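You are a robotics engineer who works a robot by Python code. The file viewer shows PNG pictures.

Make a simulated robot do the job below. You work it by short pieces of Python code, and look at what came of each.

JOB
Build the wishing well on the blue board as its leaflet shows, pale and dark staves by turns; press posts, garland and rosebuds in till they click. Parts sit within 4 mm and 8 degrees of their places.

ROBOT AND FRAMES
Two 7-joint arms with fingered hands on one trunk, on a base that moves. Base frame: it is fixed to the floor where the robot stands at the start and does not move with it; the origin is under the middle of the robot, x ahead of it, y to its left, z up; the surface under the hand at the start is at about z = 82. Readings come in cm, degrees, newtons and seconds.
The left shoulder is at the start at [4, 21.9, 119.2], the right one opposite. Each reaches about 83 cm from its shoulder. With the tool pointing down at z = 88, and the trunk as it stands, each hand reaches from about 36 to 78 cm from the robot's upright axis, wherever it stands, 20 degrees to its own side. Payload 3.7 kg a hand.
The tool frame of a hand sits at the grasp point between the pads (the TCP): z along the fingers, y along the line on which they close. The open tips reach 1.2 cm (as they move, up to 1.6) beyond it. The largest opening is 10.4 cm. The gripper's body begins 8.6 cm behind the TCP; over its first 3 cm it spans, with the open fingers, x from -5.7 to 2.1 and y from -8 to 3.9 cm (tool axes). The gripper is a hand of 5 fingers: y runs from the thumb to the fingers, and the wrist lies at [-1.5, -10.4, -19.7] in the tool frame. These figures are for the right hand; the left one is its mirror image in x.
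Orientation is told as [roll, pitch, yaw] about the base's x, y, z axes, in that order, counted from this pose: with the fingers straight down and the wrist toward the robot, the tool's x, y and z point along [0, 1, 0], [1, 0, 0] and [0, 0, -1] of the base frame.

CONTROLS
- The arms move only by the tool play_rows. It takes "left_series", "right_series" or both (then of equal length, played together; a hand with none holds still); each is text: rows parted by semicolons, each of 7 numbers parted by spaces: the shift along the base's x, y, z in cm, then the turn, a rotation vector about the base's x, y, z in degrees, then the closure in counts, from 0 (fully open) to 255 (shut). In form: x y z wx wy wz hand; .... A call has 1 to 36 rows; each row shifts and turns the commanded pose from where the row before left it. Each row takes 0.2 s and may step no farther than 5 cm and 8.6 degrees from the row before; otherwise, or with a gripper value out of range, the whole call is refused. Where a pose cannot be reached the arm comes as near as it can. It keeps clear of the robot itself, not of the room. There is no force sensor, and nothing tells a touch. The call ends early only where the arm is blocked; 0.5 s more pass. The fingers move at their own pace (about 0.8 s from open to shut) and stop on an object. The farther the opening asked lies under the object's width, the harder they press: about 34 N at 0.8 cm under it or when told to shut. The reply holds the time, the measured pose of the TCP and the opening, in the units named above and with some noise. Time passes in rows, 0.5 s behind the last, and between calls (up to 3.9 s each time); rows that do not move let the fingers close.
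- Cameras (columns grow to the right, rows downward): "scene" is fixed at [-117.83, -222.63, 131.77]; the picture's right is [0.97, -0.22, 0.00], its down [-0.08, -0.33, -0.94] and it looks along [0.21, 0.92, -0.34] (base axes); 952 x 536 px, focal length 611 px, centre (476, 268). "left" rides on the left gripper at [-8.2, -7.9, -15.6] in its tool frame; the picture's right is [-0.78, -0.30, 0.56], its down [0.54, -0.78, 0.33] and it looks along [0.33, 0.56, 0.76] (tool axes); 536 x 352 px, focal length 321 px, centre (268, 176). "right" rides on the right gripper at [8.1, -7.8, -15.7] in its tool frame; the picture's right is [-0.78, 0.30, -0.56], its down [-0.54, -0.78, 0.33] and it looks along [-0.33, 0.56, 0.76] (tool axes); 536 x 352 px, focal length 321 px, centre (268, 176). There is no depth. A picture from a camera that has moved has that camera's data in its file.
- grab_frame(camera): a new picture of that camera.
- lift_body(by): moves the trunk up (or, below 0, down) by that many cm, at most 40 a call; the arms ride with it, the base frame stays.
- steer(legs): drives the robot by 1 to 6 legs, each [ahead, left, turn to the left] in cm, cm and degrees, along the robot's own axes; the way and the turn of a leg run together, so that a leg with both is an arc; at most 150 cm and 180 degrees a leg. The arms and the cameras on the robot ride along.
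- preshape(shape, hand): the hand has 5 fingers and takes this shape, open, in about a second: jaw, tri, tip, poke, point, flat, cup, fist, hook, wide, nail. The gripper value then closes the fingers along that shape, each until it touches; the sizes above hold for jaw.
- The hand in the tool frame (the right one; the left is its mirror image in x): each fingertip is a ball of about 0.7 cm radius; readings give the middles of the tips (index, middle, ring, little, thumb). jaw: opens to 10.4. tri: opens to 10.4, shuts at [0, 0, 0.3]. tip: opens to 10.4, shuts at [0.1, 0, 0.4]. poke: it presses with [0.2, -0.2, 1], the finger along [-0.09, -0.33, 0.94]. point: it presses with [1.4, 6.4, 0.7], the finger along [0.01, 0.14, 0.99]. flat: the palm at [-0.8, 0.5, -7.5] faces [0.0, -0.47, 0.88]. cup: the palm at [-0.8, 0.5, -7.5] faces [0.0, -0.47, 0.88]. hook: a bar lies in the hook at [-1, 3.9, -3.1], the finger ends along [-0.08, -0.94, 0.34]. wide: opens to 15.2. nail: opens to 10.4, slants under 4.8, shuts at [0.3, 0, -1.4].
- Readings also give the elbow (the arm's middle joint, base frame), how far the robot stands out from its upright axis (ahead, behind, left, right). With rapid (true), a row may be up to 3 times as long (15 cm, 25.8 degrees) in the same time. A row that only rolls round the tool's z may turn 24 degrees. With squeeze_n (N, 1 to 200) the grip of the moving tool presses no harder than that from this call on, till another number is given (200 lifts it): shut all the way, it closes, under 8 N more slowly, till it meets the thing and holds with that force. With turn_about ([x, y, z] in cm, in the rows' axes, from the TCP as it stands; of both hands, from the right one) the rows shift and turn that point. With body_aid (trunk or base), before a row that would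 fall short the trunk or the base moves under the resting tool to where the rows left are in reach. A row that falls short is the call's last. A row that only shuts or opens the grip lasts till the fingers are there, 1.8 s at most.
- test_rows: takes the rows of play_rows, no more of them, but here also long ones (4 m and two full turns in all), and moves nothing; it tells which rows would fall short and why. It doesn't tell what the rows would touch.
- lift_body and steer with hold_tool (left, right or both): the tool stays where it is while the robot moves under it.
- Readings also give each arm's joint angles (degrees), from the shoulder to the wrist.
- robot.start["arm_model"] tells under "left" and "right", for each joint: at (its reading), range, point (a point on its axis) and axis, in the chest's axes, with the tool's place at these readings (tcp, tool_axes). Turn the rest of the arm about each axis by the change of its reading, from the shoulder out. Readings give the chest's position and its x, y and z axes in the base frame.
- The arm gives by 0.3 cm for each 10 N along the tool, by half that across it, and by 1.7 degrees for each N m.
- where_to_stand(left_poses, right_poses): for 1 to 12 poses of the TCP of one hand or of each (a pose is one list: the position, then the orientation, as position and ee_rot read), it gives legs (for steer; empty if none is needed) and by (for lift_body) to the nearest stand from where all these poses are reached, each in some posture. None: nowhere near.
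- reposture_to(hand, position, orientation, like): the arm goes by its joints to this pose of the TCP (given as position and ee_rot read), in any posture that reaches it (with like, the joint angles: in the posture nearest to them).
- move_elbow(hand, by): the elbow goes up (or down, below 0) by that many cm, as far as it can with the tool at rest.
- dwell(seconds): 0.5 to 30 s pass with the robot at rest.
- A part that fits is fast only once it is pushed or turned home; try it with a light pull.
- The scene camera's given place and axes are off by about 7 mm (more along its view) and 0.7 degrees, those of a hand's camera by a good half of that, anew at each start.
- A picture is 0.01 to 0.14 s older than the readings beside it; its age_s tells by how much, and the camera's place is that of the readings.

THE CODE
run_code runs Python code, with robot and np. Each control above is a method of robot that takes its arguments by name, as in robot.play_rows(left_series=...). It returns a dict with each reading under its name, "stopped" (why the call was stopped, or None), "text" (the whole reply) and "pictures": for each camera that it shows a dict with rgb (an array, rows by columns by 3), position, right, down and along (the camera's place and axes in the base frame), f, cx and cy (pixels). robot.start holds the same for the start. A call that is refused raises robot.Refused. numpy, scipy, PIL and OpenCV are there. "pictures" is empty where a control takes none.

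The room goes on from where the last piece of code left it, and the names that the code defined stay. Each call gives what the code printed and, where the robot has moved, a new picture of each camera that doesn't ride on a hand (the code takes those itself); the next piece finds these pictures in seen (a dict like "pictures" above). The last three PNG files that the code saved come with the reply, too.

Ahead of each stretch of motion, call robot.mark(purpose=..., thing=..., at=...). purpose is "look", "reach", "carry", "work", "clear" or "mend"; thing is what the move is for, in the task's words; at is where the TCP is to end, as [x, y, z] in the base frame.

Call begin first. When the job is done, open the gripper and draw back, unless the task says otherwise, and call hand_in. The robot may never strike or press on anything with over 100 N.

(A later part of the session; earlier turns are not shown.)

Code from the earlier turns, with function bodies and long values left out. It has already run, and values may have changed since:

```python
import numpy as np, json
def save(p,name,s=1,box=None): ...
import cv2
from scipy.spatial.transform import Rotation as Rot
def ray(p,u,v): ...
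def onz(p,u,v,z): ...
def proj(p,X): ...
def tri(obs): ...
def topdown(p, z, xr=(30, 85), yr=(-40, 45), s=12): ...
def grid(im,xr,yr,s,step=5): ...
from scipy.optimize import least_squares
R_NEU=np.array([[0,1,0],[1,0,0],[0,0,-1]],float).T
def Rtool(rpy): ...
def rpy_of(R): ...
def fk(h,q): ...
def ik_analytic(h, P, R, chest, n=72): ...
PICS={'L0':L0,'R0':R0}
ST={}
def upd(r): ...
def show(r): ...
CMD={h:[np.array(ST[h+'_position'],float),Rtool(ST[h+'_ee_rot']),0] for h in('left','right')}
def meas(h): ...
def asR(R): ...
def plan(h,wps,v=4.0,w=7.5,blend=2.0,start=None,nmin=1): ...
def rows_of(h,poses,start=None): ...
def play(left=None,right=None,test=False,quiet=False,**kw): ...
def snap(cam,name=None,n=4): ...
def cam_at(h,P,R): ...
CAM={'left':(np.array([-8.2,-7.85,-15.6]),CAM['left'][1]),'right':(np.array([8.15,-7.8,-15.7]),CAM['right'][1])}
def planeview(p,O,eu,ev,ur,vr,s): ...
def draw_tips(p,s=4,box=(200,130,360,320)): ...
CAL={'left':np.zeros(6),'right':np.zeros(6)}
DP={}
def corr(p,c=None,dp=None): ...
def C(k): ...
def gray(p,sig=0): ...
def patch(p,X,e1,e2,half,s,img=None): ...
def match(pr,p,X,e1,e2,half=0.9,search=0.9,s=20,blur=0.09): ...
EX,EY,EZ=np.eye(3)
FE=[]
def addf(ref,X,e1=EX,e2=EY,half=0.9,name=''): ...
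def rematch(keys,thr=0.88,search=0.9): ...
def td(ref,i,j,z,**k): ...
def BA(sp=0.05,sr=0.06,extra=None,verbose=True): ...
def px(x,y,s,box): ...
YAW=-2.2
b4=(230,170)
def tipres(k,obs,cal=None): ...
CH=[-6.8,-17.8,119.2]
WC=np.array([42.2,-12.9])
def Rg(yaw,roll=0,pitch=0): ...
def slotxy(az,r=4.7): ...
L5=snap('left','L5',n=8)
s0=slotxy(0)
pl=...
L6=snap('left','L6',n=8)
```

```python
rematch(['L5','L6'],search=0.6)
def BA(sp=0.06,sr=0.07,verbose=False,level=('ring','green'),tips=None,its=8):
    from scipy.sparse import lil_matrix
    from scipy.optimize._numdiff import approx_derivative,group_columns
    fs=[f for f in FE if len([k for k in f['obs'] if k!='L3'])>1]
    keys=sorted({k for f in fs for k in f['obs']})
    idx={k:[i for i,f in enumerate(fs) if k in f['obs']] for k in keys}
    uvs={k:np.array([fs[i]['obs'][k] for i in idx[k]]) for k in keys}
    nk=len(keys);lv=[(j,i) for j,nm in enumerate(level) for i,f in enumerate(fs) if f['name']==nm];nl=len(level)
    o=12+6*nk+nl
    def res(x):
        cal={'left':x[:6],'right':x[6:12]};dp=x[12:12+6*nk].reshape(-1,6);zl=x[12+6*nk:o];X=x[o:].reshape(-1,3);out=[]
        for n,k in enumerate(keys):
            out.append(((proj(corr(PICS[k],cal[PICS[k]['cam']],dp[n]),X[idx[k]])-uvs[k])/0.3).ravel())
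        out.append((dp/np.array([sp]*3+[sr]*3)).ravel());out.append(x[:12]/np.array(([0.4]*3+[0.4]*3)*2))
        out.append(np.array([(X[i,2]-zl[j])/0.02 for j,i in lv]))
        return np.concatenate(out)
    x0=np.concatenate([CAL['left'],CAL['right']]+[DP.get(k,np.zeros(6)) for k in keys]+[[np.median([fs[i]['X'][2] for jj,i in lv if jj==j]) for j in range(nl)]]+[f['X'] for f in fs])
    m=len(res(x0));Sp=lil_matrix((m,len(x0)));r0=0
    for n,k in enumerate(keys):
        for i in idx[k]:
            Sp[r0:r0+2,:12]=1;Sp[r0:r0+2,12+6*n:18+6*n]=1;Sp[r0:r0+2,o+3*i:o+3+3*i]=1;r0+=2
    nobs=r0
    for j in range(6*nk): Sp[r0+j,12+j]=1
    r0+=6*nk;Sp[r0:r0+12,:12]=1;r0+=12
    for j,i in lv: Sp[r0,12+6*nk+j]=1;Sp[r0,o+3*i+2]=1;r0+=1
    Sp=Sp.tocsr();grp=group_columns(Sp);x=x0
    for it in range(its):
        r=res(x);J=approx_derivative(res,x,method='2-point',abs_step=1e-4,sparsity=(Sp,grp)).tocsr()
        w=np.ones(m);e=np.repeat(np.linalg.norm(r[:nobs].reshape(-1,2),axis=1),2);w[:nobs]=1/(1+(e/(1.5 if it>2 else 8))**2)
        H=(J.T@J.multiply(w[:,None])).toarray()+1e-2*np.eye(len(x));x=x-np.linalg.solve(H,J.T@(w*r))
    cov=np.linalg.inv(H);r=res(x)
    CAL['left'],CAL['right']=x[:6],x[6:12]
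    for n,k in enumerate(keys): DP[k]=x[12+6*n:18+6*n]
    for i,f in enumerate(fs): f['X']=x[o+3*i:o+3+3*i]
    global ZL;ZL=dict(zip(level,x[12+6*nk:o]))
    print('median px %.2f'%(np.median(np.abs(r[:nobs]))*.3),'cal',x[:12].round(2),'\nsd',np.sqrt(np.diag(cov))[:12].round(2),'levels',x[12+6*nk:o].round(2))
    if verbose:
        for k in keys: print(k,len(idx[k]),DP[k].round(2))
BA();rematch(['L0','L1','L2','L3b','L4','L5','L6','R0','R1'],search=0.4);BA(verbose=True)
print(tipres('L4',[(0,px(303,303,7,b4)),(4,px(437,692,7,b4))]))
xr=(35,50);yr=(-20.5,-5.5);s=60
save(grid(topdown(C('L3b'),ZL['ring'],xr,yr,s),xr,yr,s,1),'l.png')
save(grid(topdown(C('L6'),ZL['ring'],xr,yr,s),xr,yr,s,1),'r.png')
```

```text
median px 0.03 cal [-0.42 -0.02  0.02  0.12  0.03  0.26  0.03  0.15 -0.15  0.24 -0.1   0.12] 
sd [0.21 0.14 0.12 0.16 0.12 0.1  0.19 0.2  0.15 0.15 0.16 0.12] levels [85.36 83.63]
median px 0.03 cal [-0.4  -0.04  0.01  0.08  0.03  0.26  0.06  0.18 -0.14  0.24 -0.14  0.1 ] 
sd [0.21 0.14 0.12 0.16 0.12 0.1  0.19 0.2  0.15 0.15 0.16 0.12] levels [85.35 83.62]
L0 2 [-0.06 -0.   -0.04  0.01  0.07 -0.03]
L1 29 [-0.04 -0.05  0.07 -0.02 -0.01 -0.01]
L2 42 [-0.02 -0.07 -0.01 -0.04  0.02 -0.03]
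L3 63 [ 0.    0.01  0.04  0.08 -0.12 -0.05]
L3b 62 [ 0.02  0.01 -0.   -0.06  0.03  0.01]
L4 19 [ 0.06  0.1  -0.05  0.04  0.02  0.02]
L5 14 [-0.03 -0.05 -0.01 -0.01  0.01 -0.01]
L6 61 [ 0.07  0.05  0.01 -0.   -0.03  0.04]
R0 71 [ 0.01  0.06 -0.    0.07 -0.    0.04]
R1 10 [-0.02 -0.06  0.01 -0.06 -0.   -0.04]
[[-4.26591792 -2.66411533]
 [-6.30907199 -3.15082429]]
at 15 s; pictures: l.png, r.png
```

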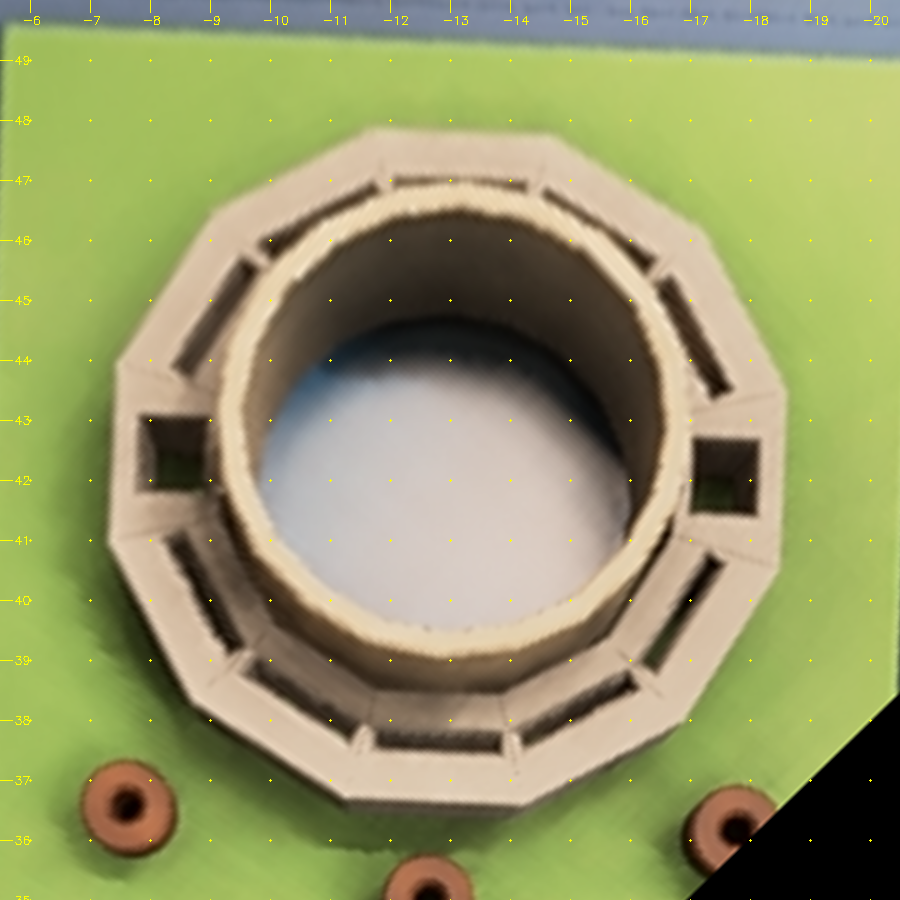

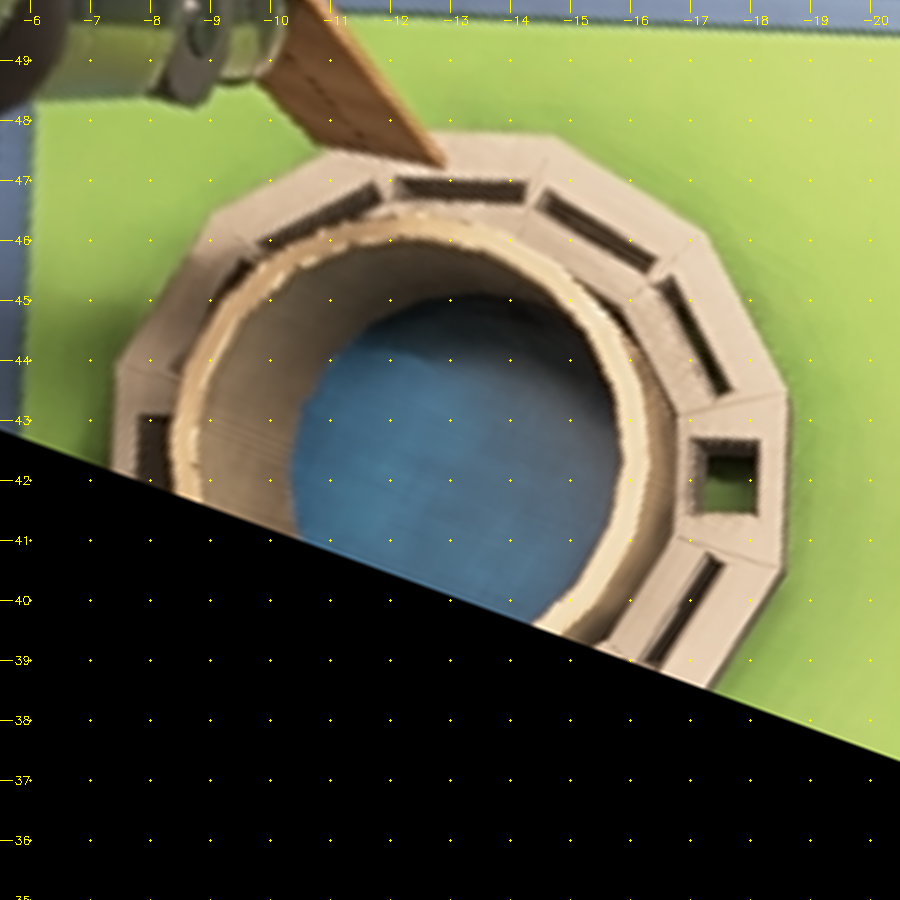

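```python
WC=np.array([42.25,-12.99]);YAW=-2.4;ZR=85.35
def slotxy(az,r=4.6): return WC+r*np.array([np.cos(np.radians(az+YAW)),np.sin(np.radians(az+YAW))])
def toolpose(k):
    # true tool pose of picture k, from the refined camera pose
    p=corr(PICS[k],np.zeros(6),DP.get(k));t,M=CAM[p['cam']];U,_,Vt=np.linalg.svd(M);M=U@Vt
    R=np.array([p['right'],p['down'],p['along']]).T@M.T
    return p['position']-R@t,R
for k in('L4','L5','L6'):
    P,R=toolpose(k);print(k,P.round(2),rpy_of(R).round(2),PICS[k]['cmd'][0],PICS[k]['tcp'][0])
b6=(250,180)
for z in(87.8,88.05,88.3):
    a=onz(C('L6'),*px(450,604,7,b6),z);b=onz(C('L6'),*px(614,548,7,b6),z);print(z,a.round(2),b.round(2),np.linalg.norm(a-b).round(2),((a+b)/2).round(2))
a=onz(C('L4'),*px(678,642,7,b4),83.65);b=onz(C('L4'),*px(826,562,7,b4),83.65);print(a,b,np.linalg.norm(a-b))
for z in(94.9,95.1,95.3):print(onz(C('L6'),*px(150,398,7,b6),z))
print(onz(C('L5'),*px(300,485,7,b4),89.85))
save(L6,'r.png',12,(250,215,370,285))
```

```text
L4 [45.36  1.92 92.41] [ 0.24  0.11 -2.04] [45.45  1.85 92.5 ] [45.43  1.85 92.52]
L5 [45.45  1.72 89.33] [ 0.23  0.07 -2.06] [45.55  1.8  89.3 ] [45.55  1.74 89.28]
L6 [ 47.24 -12.9   94.6 ] [ 0.21  0.01 -1.99] [ 47.09653571 -13.0804227   94.6       ] [ 47.17 -12.89  94.5 ]
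87.8 [ 46.79 -11.74  87.8 ] [ 46.42 -13.67  87.8 ] 1.96 [ 46.6  -12.71  87.8 ]
88.05 [ 46.71 -11.84  88.05] [ 46.34 -13.75  88.05] 1.94 [ 46.52 -12.79  88.05]
88.3 [ 46.62 -11.94  88.3 ] [ 46.26 -13.82  88.3 ] 1.92 [ 46.44 -12.88  88.3 ]
[45.34424283  2.69893856 83.65      ] [45.27398119  0.71290753 83.65      ] 1.9872735053795474
[ 47.19601983 -12.83019025  94.9       ]
[ 47.09426109 -12.93056088  95.1       ]
[ 46.99250236 -13.03093151  95.3       ]
[45.11982181  1.65245676 89.85      ]
at 15 s; pictures: r.png
```

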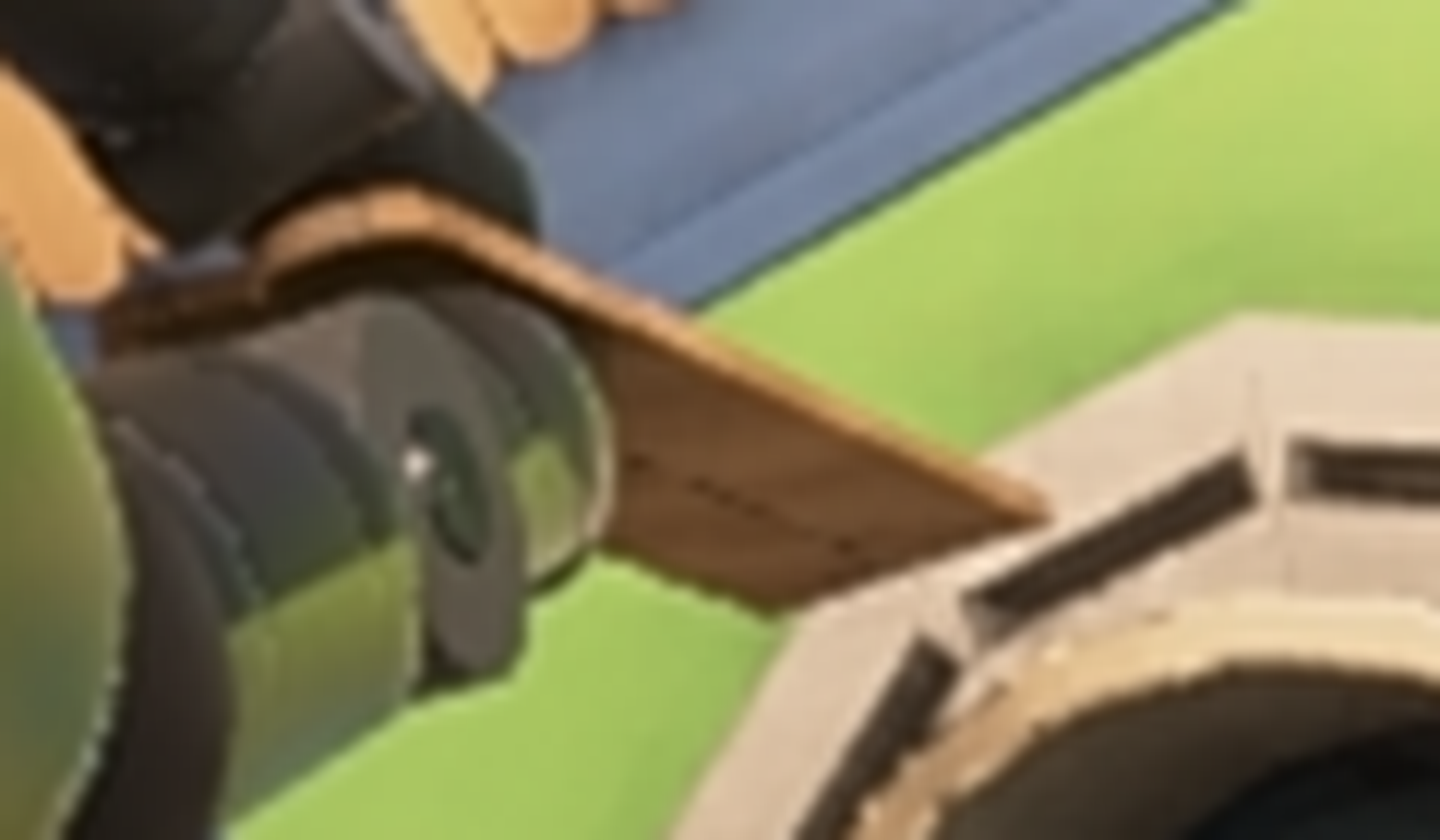

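```python
def Rz(a): return Rot.from_euler('z',a,degrees=True).as_matrix()
def objframe(bottom,top,yaw):
    z=np.array(top,float)-bottom;z/=np.linalg.norm(z);x=Rz(yaw)@EX;x-=z*(x@z);x/=np.linalg.norm(x)
    return np.array(bottom,float),np.array([x,np.cross(z,x),z]).T
def rel(k,O):
    P,R=toolpose(k);return R.T@(O[0]-P),R.T@O[1]
def toolfor(relO,X,Ro):
    R=Ro@relO[1].T;return np.array(X,float)-R@relO[0],R
def sight(h,relO,R):
    t=CAM[h][0]+CAM[h][1]@CAL[h][:3];d=R@(relO[0]-t);return d/-d[2]   # per cm of descent
HO=rel('L6',objframe(np.array([46.62,-12.81,88.05]),[47.07,-12.95,95.15],-10.9));print(HO)
X=np.array([*slotxy(0),ZR]);P,R=toolfor(HO,X,Rz(YAW));d=sight('left',HO,R);print(P,rpy_of(R),d)
Ph=P-0.6*d
play(left=plan('left',[(Ph,R,255)],v=1.5,w=4,blend=1))
def addpic(h,k,n=6,ba=True):
    snap(h,k,n)
    if ba: rematch([k],search=0.5);fitpose(k)
    return PICS[k]
def fitpose(k,sp=0.08,sr=0.08):
    fs=[f for f in FE if k in f['obs'] and len([j for j in f['obs'] if j not in(k,'L3')])>1]
    if len(fs)<3: print('few features',len(fs));return
    X=np.array([f['X'] for f in fs]);uv=np.array([f['obs'][k] for f in fs])
    r=least_squares(lambda d:np.concatenate([((proj(corr(PICS[k],dp=d),X)-uv)/0.3).ravel(),d/np.array([sp]*3+[sr]*3)]),np.zeros(6),loss='soft_l1')
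    DP[k]=r.x;P,R=toolpose(k)
    print(k,len(fs),'feat, med px %.2f'%(np.median(abs(r.fun[:-6]))*.3),'dp',r.x.round(2),'tool',P.round(2),rpy_of(R).round(1),'-cmd',(P-PICS[k]['cmd'][0]).round(2))
def slotview(k,az,z=None,half=3,s=150,lines=True):
    c=np.array([*slotxy(az),ZR if z is None else z]);n=Rz(az+YAW)@EX
    if abs(az)>90 and abs(az)<270: n=-n
    t=np.array([n[1],-n[0],0])
    im=planeview(C(k),c,t,n,(-half,half),(-half*.7,half*.7),s)
    if lines:
        for a in(-1.085,1.085):
            for b in(-0.19,0.19): cv2.drawMarker(im,(int((half+a)*s),int((half*.7-b)*s)),(0,255,255),cv2.MARKER_CROSS,12,1)
    return im
addpic('left','L7');save(slotview('L7',0),'l.png');save(PICS['L7'],'r.png',12,(250,215,370,285))
```

```text
(array([ 0.0454769 , -0.62191789,  6.54574726]), array([[-0.15425448,  0.9879347 , -0.01380553],
       [ 0.98588895,  0.15482462,  0.06365782],
       [ 0.06502721, -0.00379121, -0.99787629]]))
[ 47.04348967 -13.11466355  91.92206376] [-0.79263137 -3.64979237  6.52487388] [ 0.34234462  0.38938667 -1.        ]
t 15.6 rows 3
left [ 46.89 -13.18  92.48] [-0.8, -3.9, 6.3] err [ 0.05  0.17 -0.04] [ 0.  -0.2 -0.2] open 0.01 q [46.2, 11.7, -48.3, 100.2, 9.5, -97.5, 54.3] elb [20.56, 9.1, 98.43]
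L7 54 feat, med px 0.05 dp [ 0.11  0.01  0.01  0.04  0.03 -0.02] tool [ 46.88 -13.17  92.42] [-0.7 -3.7  6.4] -cmd [ 0.04  0.18 -0.1 ]
at 16 s; pictures: scene, l.png, r.png
```

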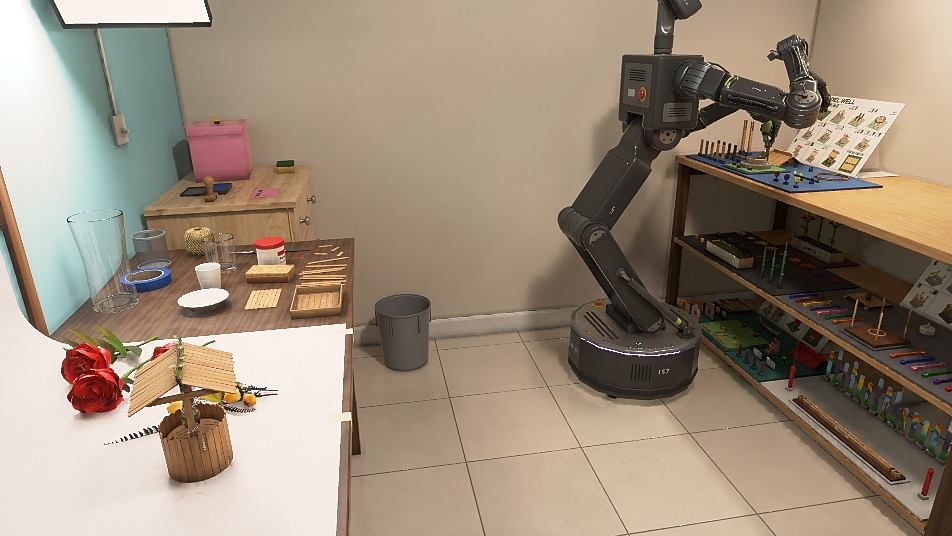

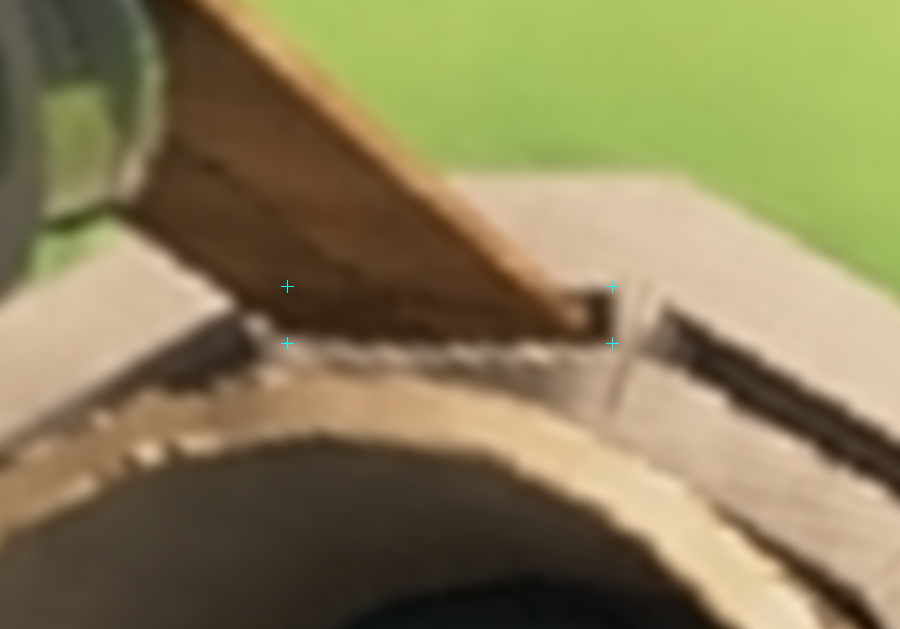

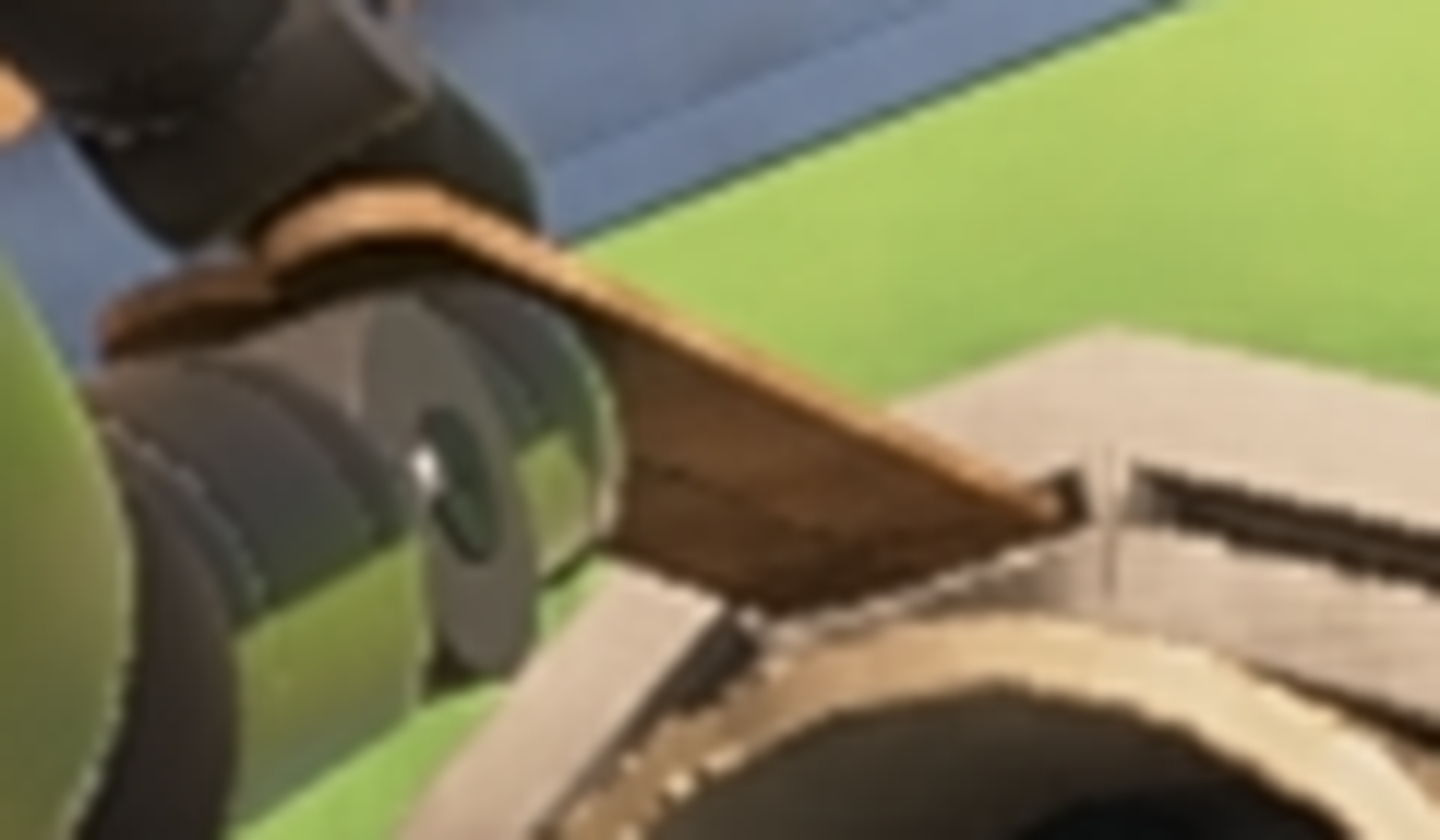

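```python
off=np.array([0.03,-0.11,0.05])
pl=plan('left',[(P+off-0.3*d,R,255),(P+off+0.15*d,R,255,0.3),(P+off+[0,0,-0.6],R,255,0.5),(P+off+[0,0,-1.6],R,255,0.7)],v=0.4,blend=0.5)
play(left=pl)
addpic('left','L8');save(slotview('L8',0),'l.png');save(PICS['L8'],'r.png',12,(250,215,370,285));print(ST['left_fingertips'])
```

```text
t 17.0 rows 5
left [ 47.15 -13.13  90.33] [-0.7, -3.9, 6.4] err [ 0.08  0.09 -0.04] [ 0.1 -0.2 -0.1] open 0.01 q [44.3, 12.0, -49.1, 98.6, 8.3, -94.3, 54.7] elb [19.86, 9.34, 97.81]
L8 41 feat, med px 0.05 dp [ 0.07 -0.01  0.    0.04 -0.01  0.  ] tool [ 47.08 -13.14  90.46] [-0.7 -3.7  6.4] -cmd [0.   0.09 0.08]
[[-0.18, 0.36, 0.38], [0.84, -0.15, -5.85], [2.45, -0.42, -6.63], [3.67, -0.6, -7.12], [-0.06, -0.83, 0.29]]
at 17 s; pictures: scene, l.png, r.png
```

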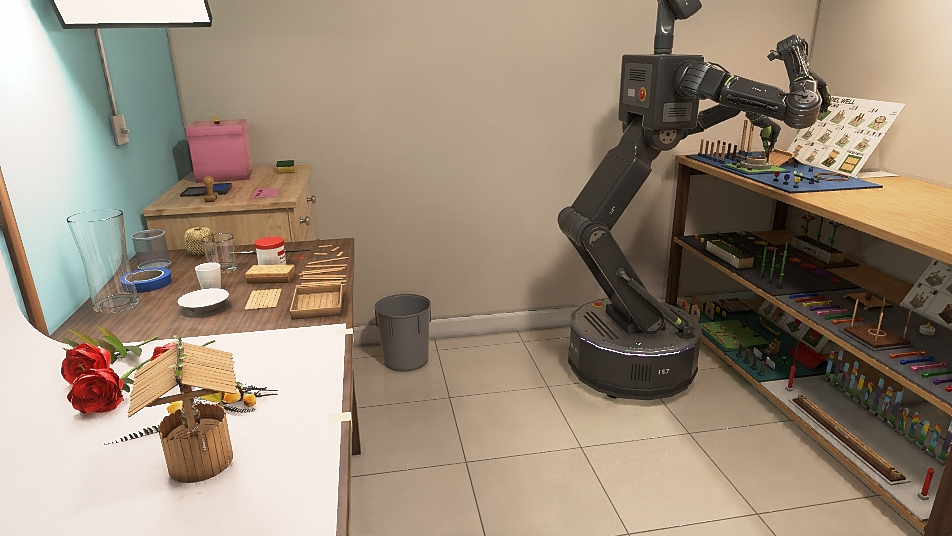

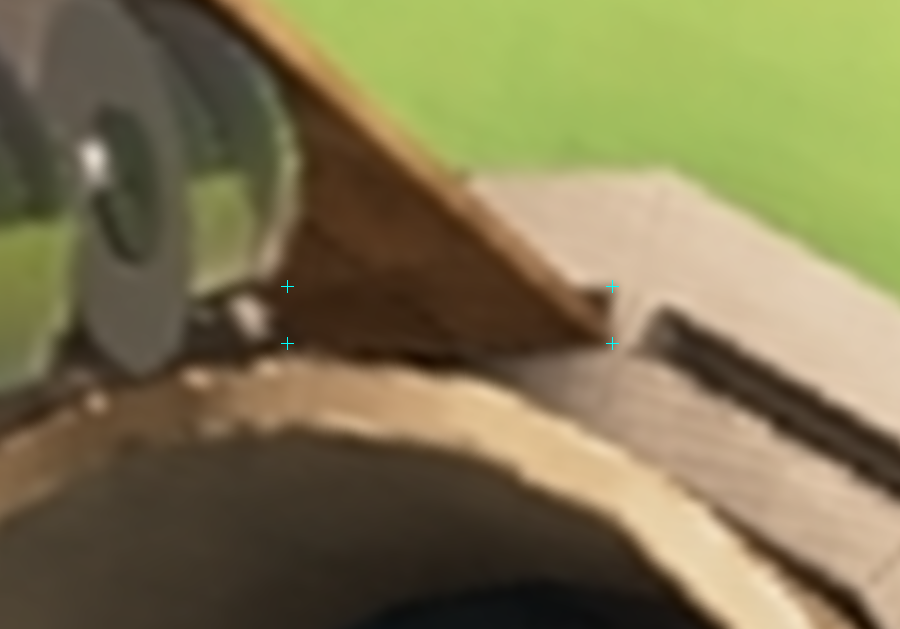

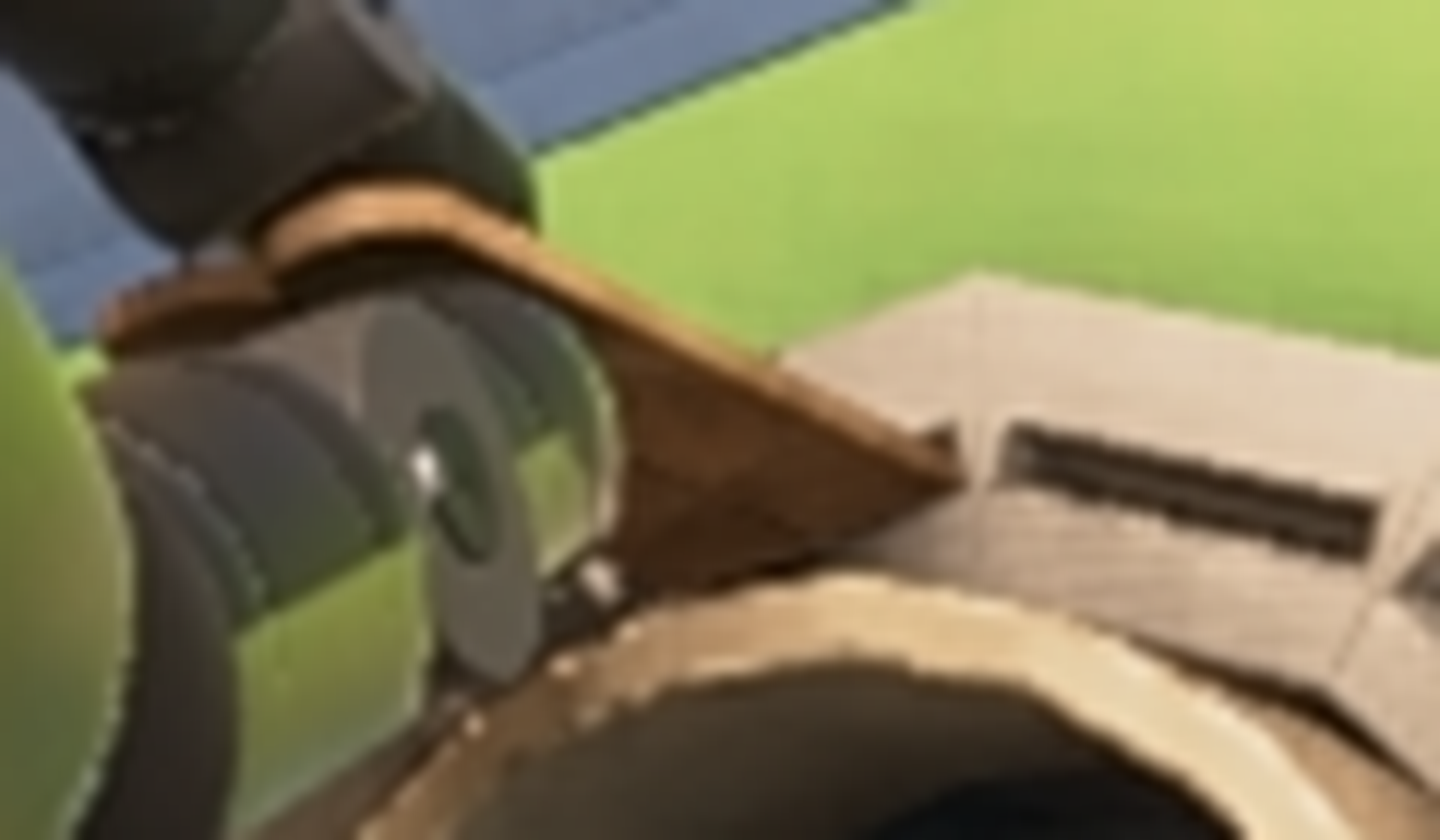

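```python
def staverel(roll=0,L=6.5):
    # nominal pose of a stave in the left tool; roll leans the hand about the pinch axis
    n=np.array([-0.154,0.986,0.065]);n/=np.linalg.norm(n);z=np.array([0,0,-1.]);z-=n*(n@z);z/=np.linalg.norm(z)
    z=Rot.from_rotvec(n*np.radians(-roll)).apply(z)
    c=np.array([-0.05,-0.23,0.35]);return c-z*(L-0.35),np.array([n,np.cross(z,n),z]).T
print(staverel(),HO);print(toolfor(staverel(-20),[0,0,0],np.eye(3))[1]@[1.5,-10.4,-19.7])
ey=Rz(YAW)@EY;ex=Rz(YAW)@EX
F0=np.array([37.47,2.15,82.8])
Pg,Rg_=toolfor(staverel(),F0,Rz(YAW));print(Pg,rpy_of(Rg_))
Pc,Rc,_=CMD['left']
robot.mark(purpose='clear',thing='first pale stave',at=list(Pc+[0,0,3]))
play(left=[[Pc,Rc,205]])
robot.mark(purpose='reach',thing='second pale stave',at=list(Pg))
play(left=plan('left',[(Pc+[0,0,3.3],None,205,2.5),(Pg+[0,0,3.6],Rg_,205)],blend=1))
addpic('left','L9');save(PICS['L9'],'l.png',2.5);save(PICS['L9'],'r.png',7,(230,170,400,330))
```

```text
(array([ 0.01168349, -0.62493458,  6.48699616]), array([[-0.15398945,  0.98802158, -0.01002984],
       [ 0.98593247,  0.15431574,  0.064217  ],
       [ 0.06499555,  0.        , -0.99788555]])) (array([ 0.0454769 , -0.62191789,  6.54574726]), array([[-0.15425448,  0.9879347 , -0.01380553],
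       [ 0.98588895,  0.15482462,  0.06365782],
       [ 0.06502721, -0.00379121, -0.99787629]]))
[-11.76509412   6.37454149  17.87310217]
[37.66969933  2.22659835 89.31352836] [-0.57586558 -3.68189686  6.49562328]
t 18.5 rows 1
left [ 47.18 -13.1   90.32] [-0.7, -3.9, 6.4] err [ 0.11  0.12 -0.05] [ 0.1 -0.2 -0.1] open 2.14 q [44.3, 12.0, -49.0, 98.5, 8.3, -94.3, 54.7] elb [19.86, 9.34, 97.81]
t 20.4 rows 7
left [37.95  2.11 92.78] [-0.8, -3.9, 6.4] err [ 0.28 -0.12 -0.13] [-0.2 -0.2 -0.1] open 2.11 q [29.3, 39.1, -33.4, 129.1, 21.7, -97.4, 52.0] elb [10.76, 23.61, 97.97]
L9 10 feat, med px 0.17 dp [-0.03  0.03  0.06  0.01 -0.02  0.01] tool [37.77  2.13 92.93] [-0.8 -3.9  6.3] -cmd [ 0.1  -0.1   0.02]
at 20 s; pictures: scene, l.png, r.png
```

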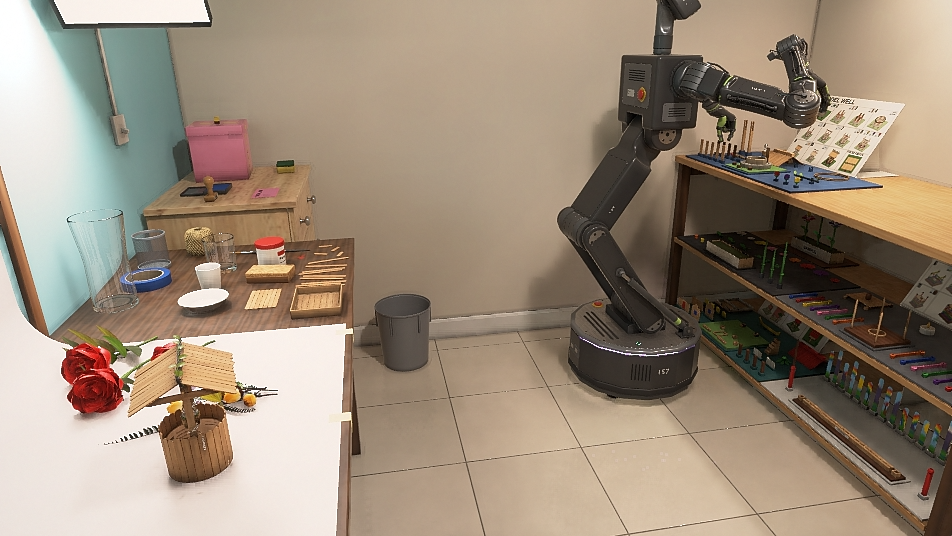

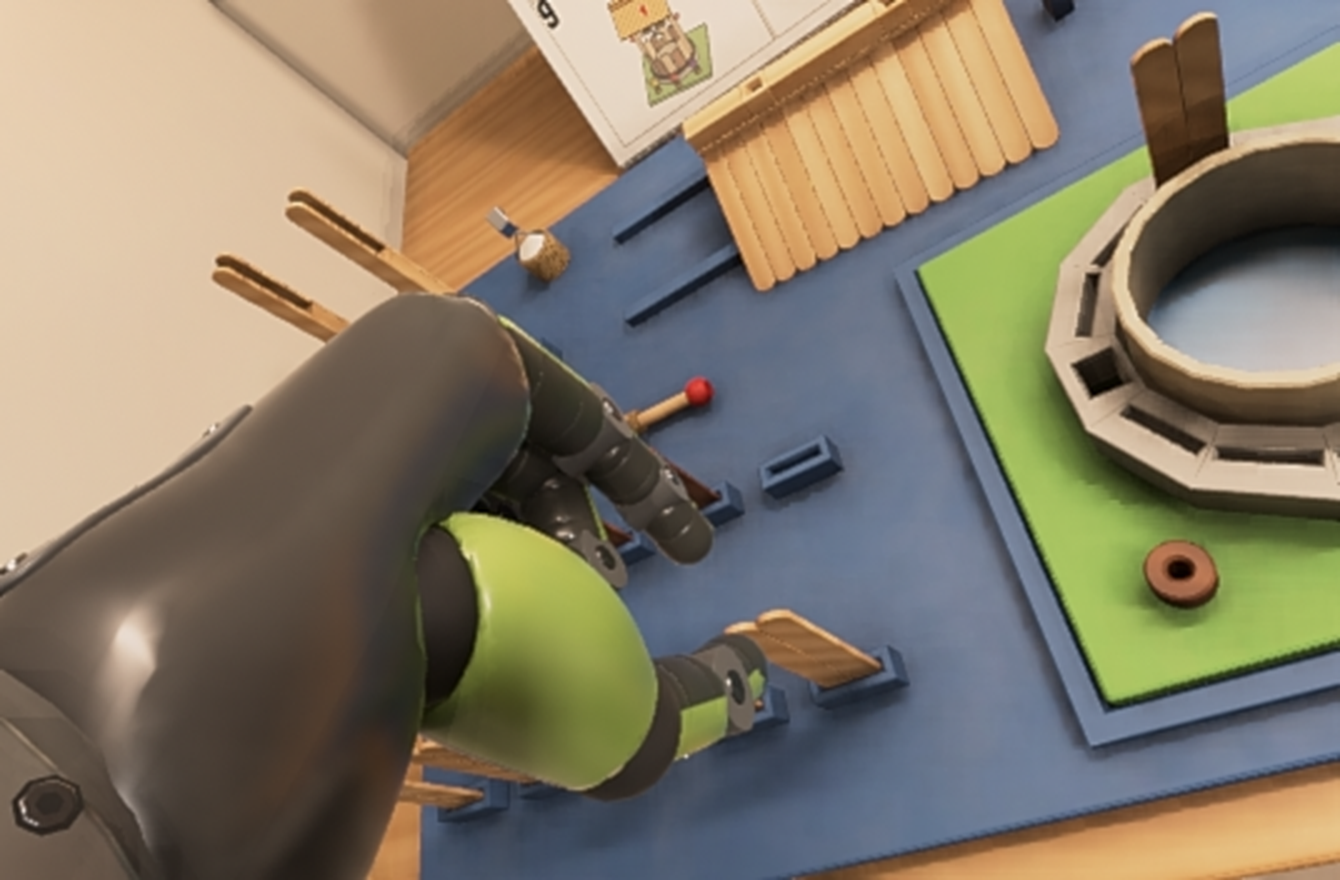

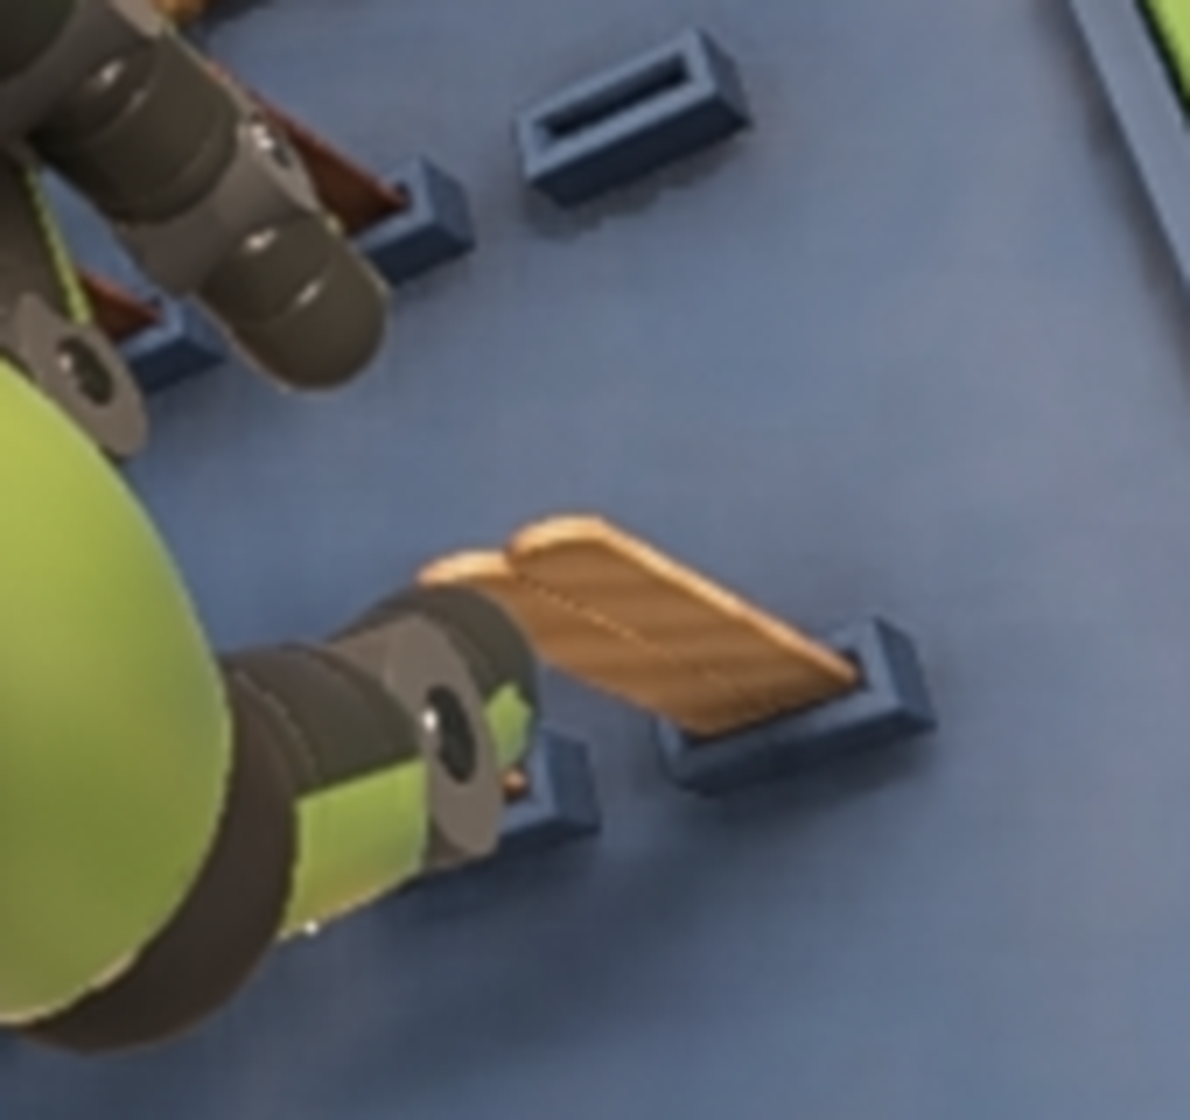

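```python
print(ST['stands out'],ST['robot x, y, heading'])
def vline(obs):
    A=[];b=[]
    for k,u,v in obs:
        o,d=ray(C(k),u,v);n=np.array([-d[1],d[0]]);n/=np.linalg.norm(n);A.append(n);b.append(n@o[:2])
    x=np.linalg.lstsq(np.array(A),np.array(b),rcond=None)[0];return x,np.array(A)@x-b
print(vline([('L0',380/2,35/2),('L0',480/2,118/2),('L1',100/2,62/2),('L1',300/2,180/2),('L4',50/2.5,118/2.5),('L4',250/2.5,222/2.5),('L6',50/2.5,332/2.5),('L9',260/2.5,38/2.5),('L9',360/2.5,117/2.5)]))
print(tri([(C('L0'),530/2,160/2),(C('L1'),380/2,228/2),(C('L4'),315/2.5,263/2.5),(C('L9'),407/2.5,157/2.5)]))
print(onz(C('L0'),700/2,600/2,82.1),onz(C('L0'),747/2,700/2,82.1),onz(C('L0'),530/2,160/2,82.1))
print(onz(C('L9'),*px(508,548,7,b4),89.85),onz(C('L9'),*px(875,617,7,b4),83.65),onz(C('L9'),*px(538,728,7,b4),83.65))
print(onz(C('L9'),*px(697,30,7,b4),83.65),onz(C('L9'),*px(420,155,7,b4),83.65))
```

```text
[50.7, 32.4, 48.6, 54.9] [-7.26, -17.78, 0.0]
(array([92.59861657, 27.41261909]), array([-0.2996737 ,  0.414254  , -0.57112851, -0.01061139,  0.00061301,
        0.39793989,  0.10723198, -0.06411268,  0.03382562]))
(array([90.55575459, 26.15662924, 81.5183516 ]), [array([0.2, 0.7]), array([-0.6,  0.2]), array([0.1, 0.3]), array([ 0.4, -1.1])])
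[52.57270014 28.17691218 82.1       ] [47.41814758 28.06499613 82.1       ] [90.0419488  25.96870249 82.1       ]
[37.72758153  1.98884834 89.85      ] [37.89728481  0.66123492 83.65      ] [38.09875776  5.0268168  83.65      ]
[45.92120373  0.34590704 83.65      ] [46.16586621  4.66413931 83.65      ]
at 20 s; pictures: none, as the robot has not moved
```

```python
for CHt in([-6.8,-28.8,119.2],[-6.8,-28.8,123.2]):
  print(CHt)
  for P_,yaw,roll in[(list(slotxy(240))+[94.5],66.5,0),(list(slotxy(240))+[94.5],66.5,-15),(list(slotxy(60))+[94.5],66.5,0),(list(slotxy(210))+[94.5],36.5,0),(list(slotxy(120))+[94.5],-53.5,0),([38.3,19.5,93],6.5,0),([57.5,18.5,100],0,0)]:
    o=ik_analytic('left',P_,Rg(yaw,roll,-3.7),CHt)
    print(np.round(P_),yaw,roll,o and round(o[0]),o and [(int(s),int(E[1]),int(E[2]),j) for s,E,j in o[1]])
robot.mark(purpose='reach',thing='second pale stave (stand clear of the wall)',at=list(CMD['left'][0]))
r=upd(robot.steer(legs=[[0,-11,0]],hold_tool='left'));show(r);print(r['stands out'],r['robot x, y, heading'],r['chest position'])
addpic('left','L10');save(PICS['L10'],'r.png',7,(230,170,400,330))
```

```text
[-6.8, -28.8, 119.2]
[ 40. -17.  94.] 66.5 0 42 [(0, -16, 94, 123), (15, -11, 95, 130), (30, -7, 97, 135), (45, -3, 101, 136), (60, 0, 105, 133), (75, 1, 110, 126), (90, 2, 116, 117)]
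[ 40. -17.  94.] 66.5 -15 38 [(0, -15, 92, 114), (15, -9, 93, 122), (30, -4, 95, 128), (45, 0, 99, 129), (60, 2, 104, 127), (75, 4, 109, 122), (90, 4, 115, 113)]
[45. -9. 94.] 66.5 0 44 [(0, -13, 95, 114), (15, -7, 96, 121), (30, -3, 98, 125), (45, 1, 101, 126), (60, 5, 106, 123), (75, 6, 111, 118), (90, 7, 116, 110)]
[ 38. -15.  94.] 36.5 0 34 [(0, -13, 91, 111), (15, -7, 92, 118), (30, -2, 95, 122), (45, 3, 98, 123), (60, 6, 104, 120), (75, 8, 110, 114), (90, 8, 116, 105)]
[40. -9. 94.] -53.5 0 39 [(0, -3, 93, 110), (15, 3, 94, 102), (30, 8, 96, 92), (45, 13, 100, 81), (60, 17, 104, 69), (75, 20, 110, 57), (90, 21, 116, 45)]
[38. 20. 93.] 6.5 0 40 [(0, 5, 93, 95), (15, 9, 94, 90), (30, 14, 96, 83), (45, 18, 99, 75), (60, 21, 104, 65), (75, 23, 109, 55), (90, 25, 115, 45)]
[ 58.  18. 100.] 0 0 56 [(0, 7, 107, 78), (15, 10, 107, 76), (30, 13, 108, 72), (45, 15, 110, 67), (60, 17, 113, 61), (75, 18, 116, 55), (90, 18, 119, 49)]
[-6.8, -28.8, 123.2]
[ 40. -17.  94.] 66.5 0 43 [(0, -15, 97, 118), (15, -11, 98, 126), (30, -6, 100, 130), (45, -3, 103, 131), (60, 0, 107, 128), (75, 1, 113, 122), (90, 1, 118, 114)]
[ 40. -17.  94.] 66.5 -15 38 [(0, -14, 95, 109), (15, -8, 95, 117), (30, -4, 98, 122), (45, 0, 101, 124), (60, 3, 106, 122), (75, 4, 111, 117), (90, 4, 117, 110)]
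[45. -9. 94.] 66.5 0 45 [(0, -12, 98, 110), (15, -7, 98, 116), (30, -2, 100, 120), (45, 2, 104, 121), (60, 4, 108, 119), (75, 6, 113, 114), (90, 7, 118, 107)]
[ 38. -15.  94.] 36.5 0 35 [(0, -12, 94, 105), (15, -6, 95, 112), (30, -1, 97, 116), (45, 3, 101, 117), (60, 6, 106, 115), (75, 8, 112, 109), (90, 8, 118, 102)]
[40. -9. 94.] -53.5 0 40 [(0, -4, 95, 105), (15, 2, 96, 97), (30, 8, 98, 87), (45, 13, 102, 76), (60, 17, 107, 65), (75, 19, 112, 54), (90, 20, 118, 42)]
[38. 20. 93.] 6.5 0 41 [(0, 3, 96, 89), (15, 8, 96, 84), (30, 12, 98, 77), (45, 16, 102, 69), (60, 20, 106, 61), (75, 23, 112, 51), (90, 24, 117, 41)]
[ 58.  18. 100.] 0 0 56 [(0, 7, 109, 74), (15, 10, 109, 71), (30, 12, 110, 68), (45, 14, 112, 63), (60, 16, 115, 57), (75, 17, 118, 51), (90, 18, 121, 45)]
t 23.0 stopped None
left [37.98, 1.93, 92.86] [-0.7, -3.9, 6.2] open 2.11 q [16.6, 56.9, -16.7, 126.2, 36.1, -80.7, 45.0] elb [3.77, 19.61, 102.51]
right [36.08, -52.42, 108.91] [0.1, 0.1, 0.0] open 10.37 q [64.1, 54.8, -36.3, 128.4, 62.8, -105.5, 53.6] elb [14.76, -75.62, 111.99]
[50.7, 32.4, 56.1, 54.9] [-7.16, -28.34, 0.1] [-6.75, -28.64, 119.03]
L10 13 feat, med px 0.27 dp [-0.01  0.08 -0.01 -0.25  0.01  0.11] tool [37.9   2.05 92.79] [-1.  -3.8  6.3] -cmd [ 0.23 -0.17 -0.12]
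at 23 s; pictures: scene, r.png
```

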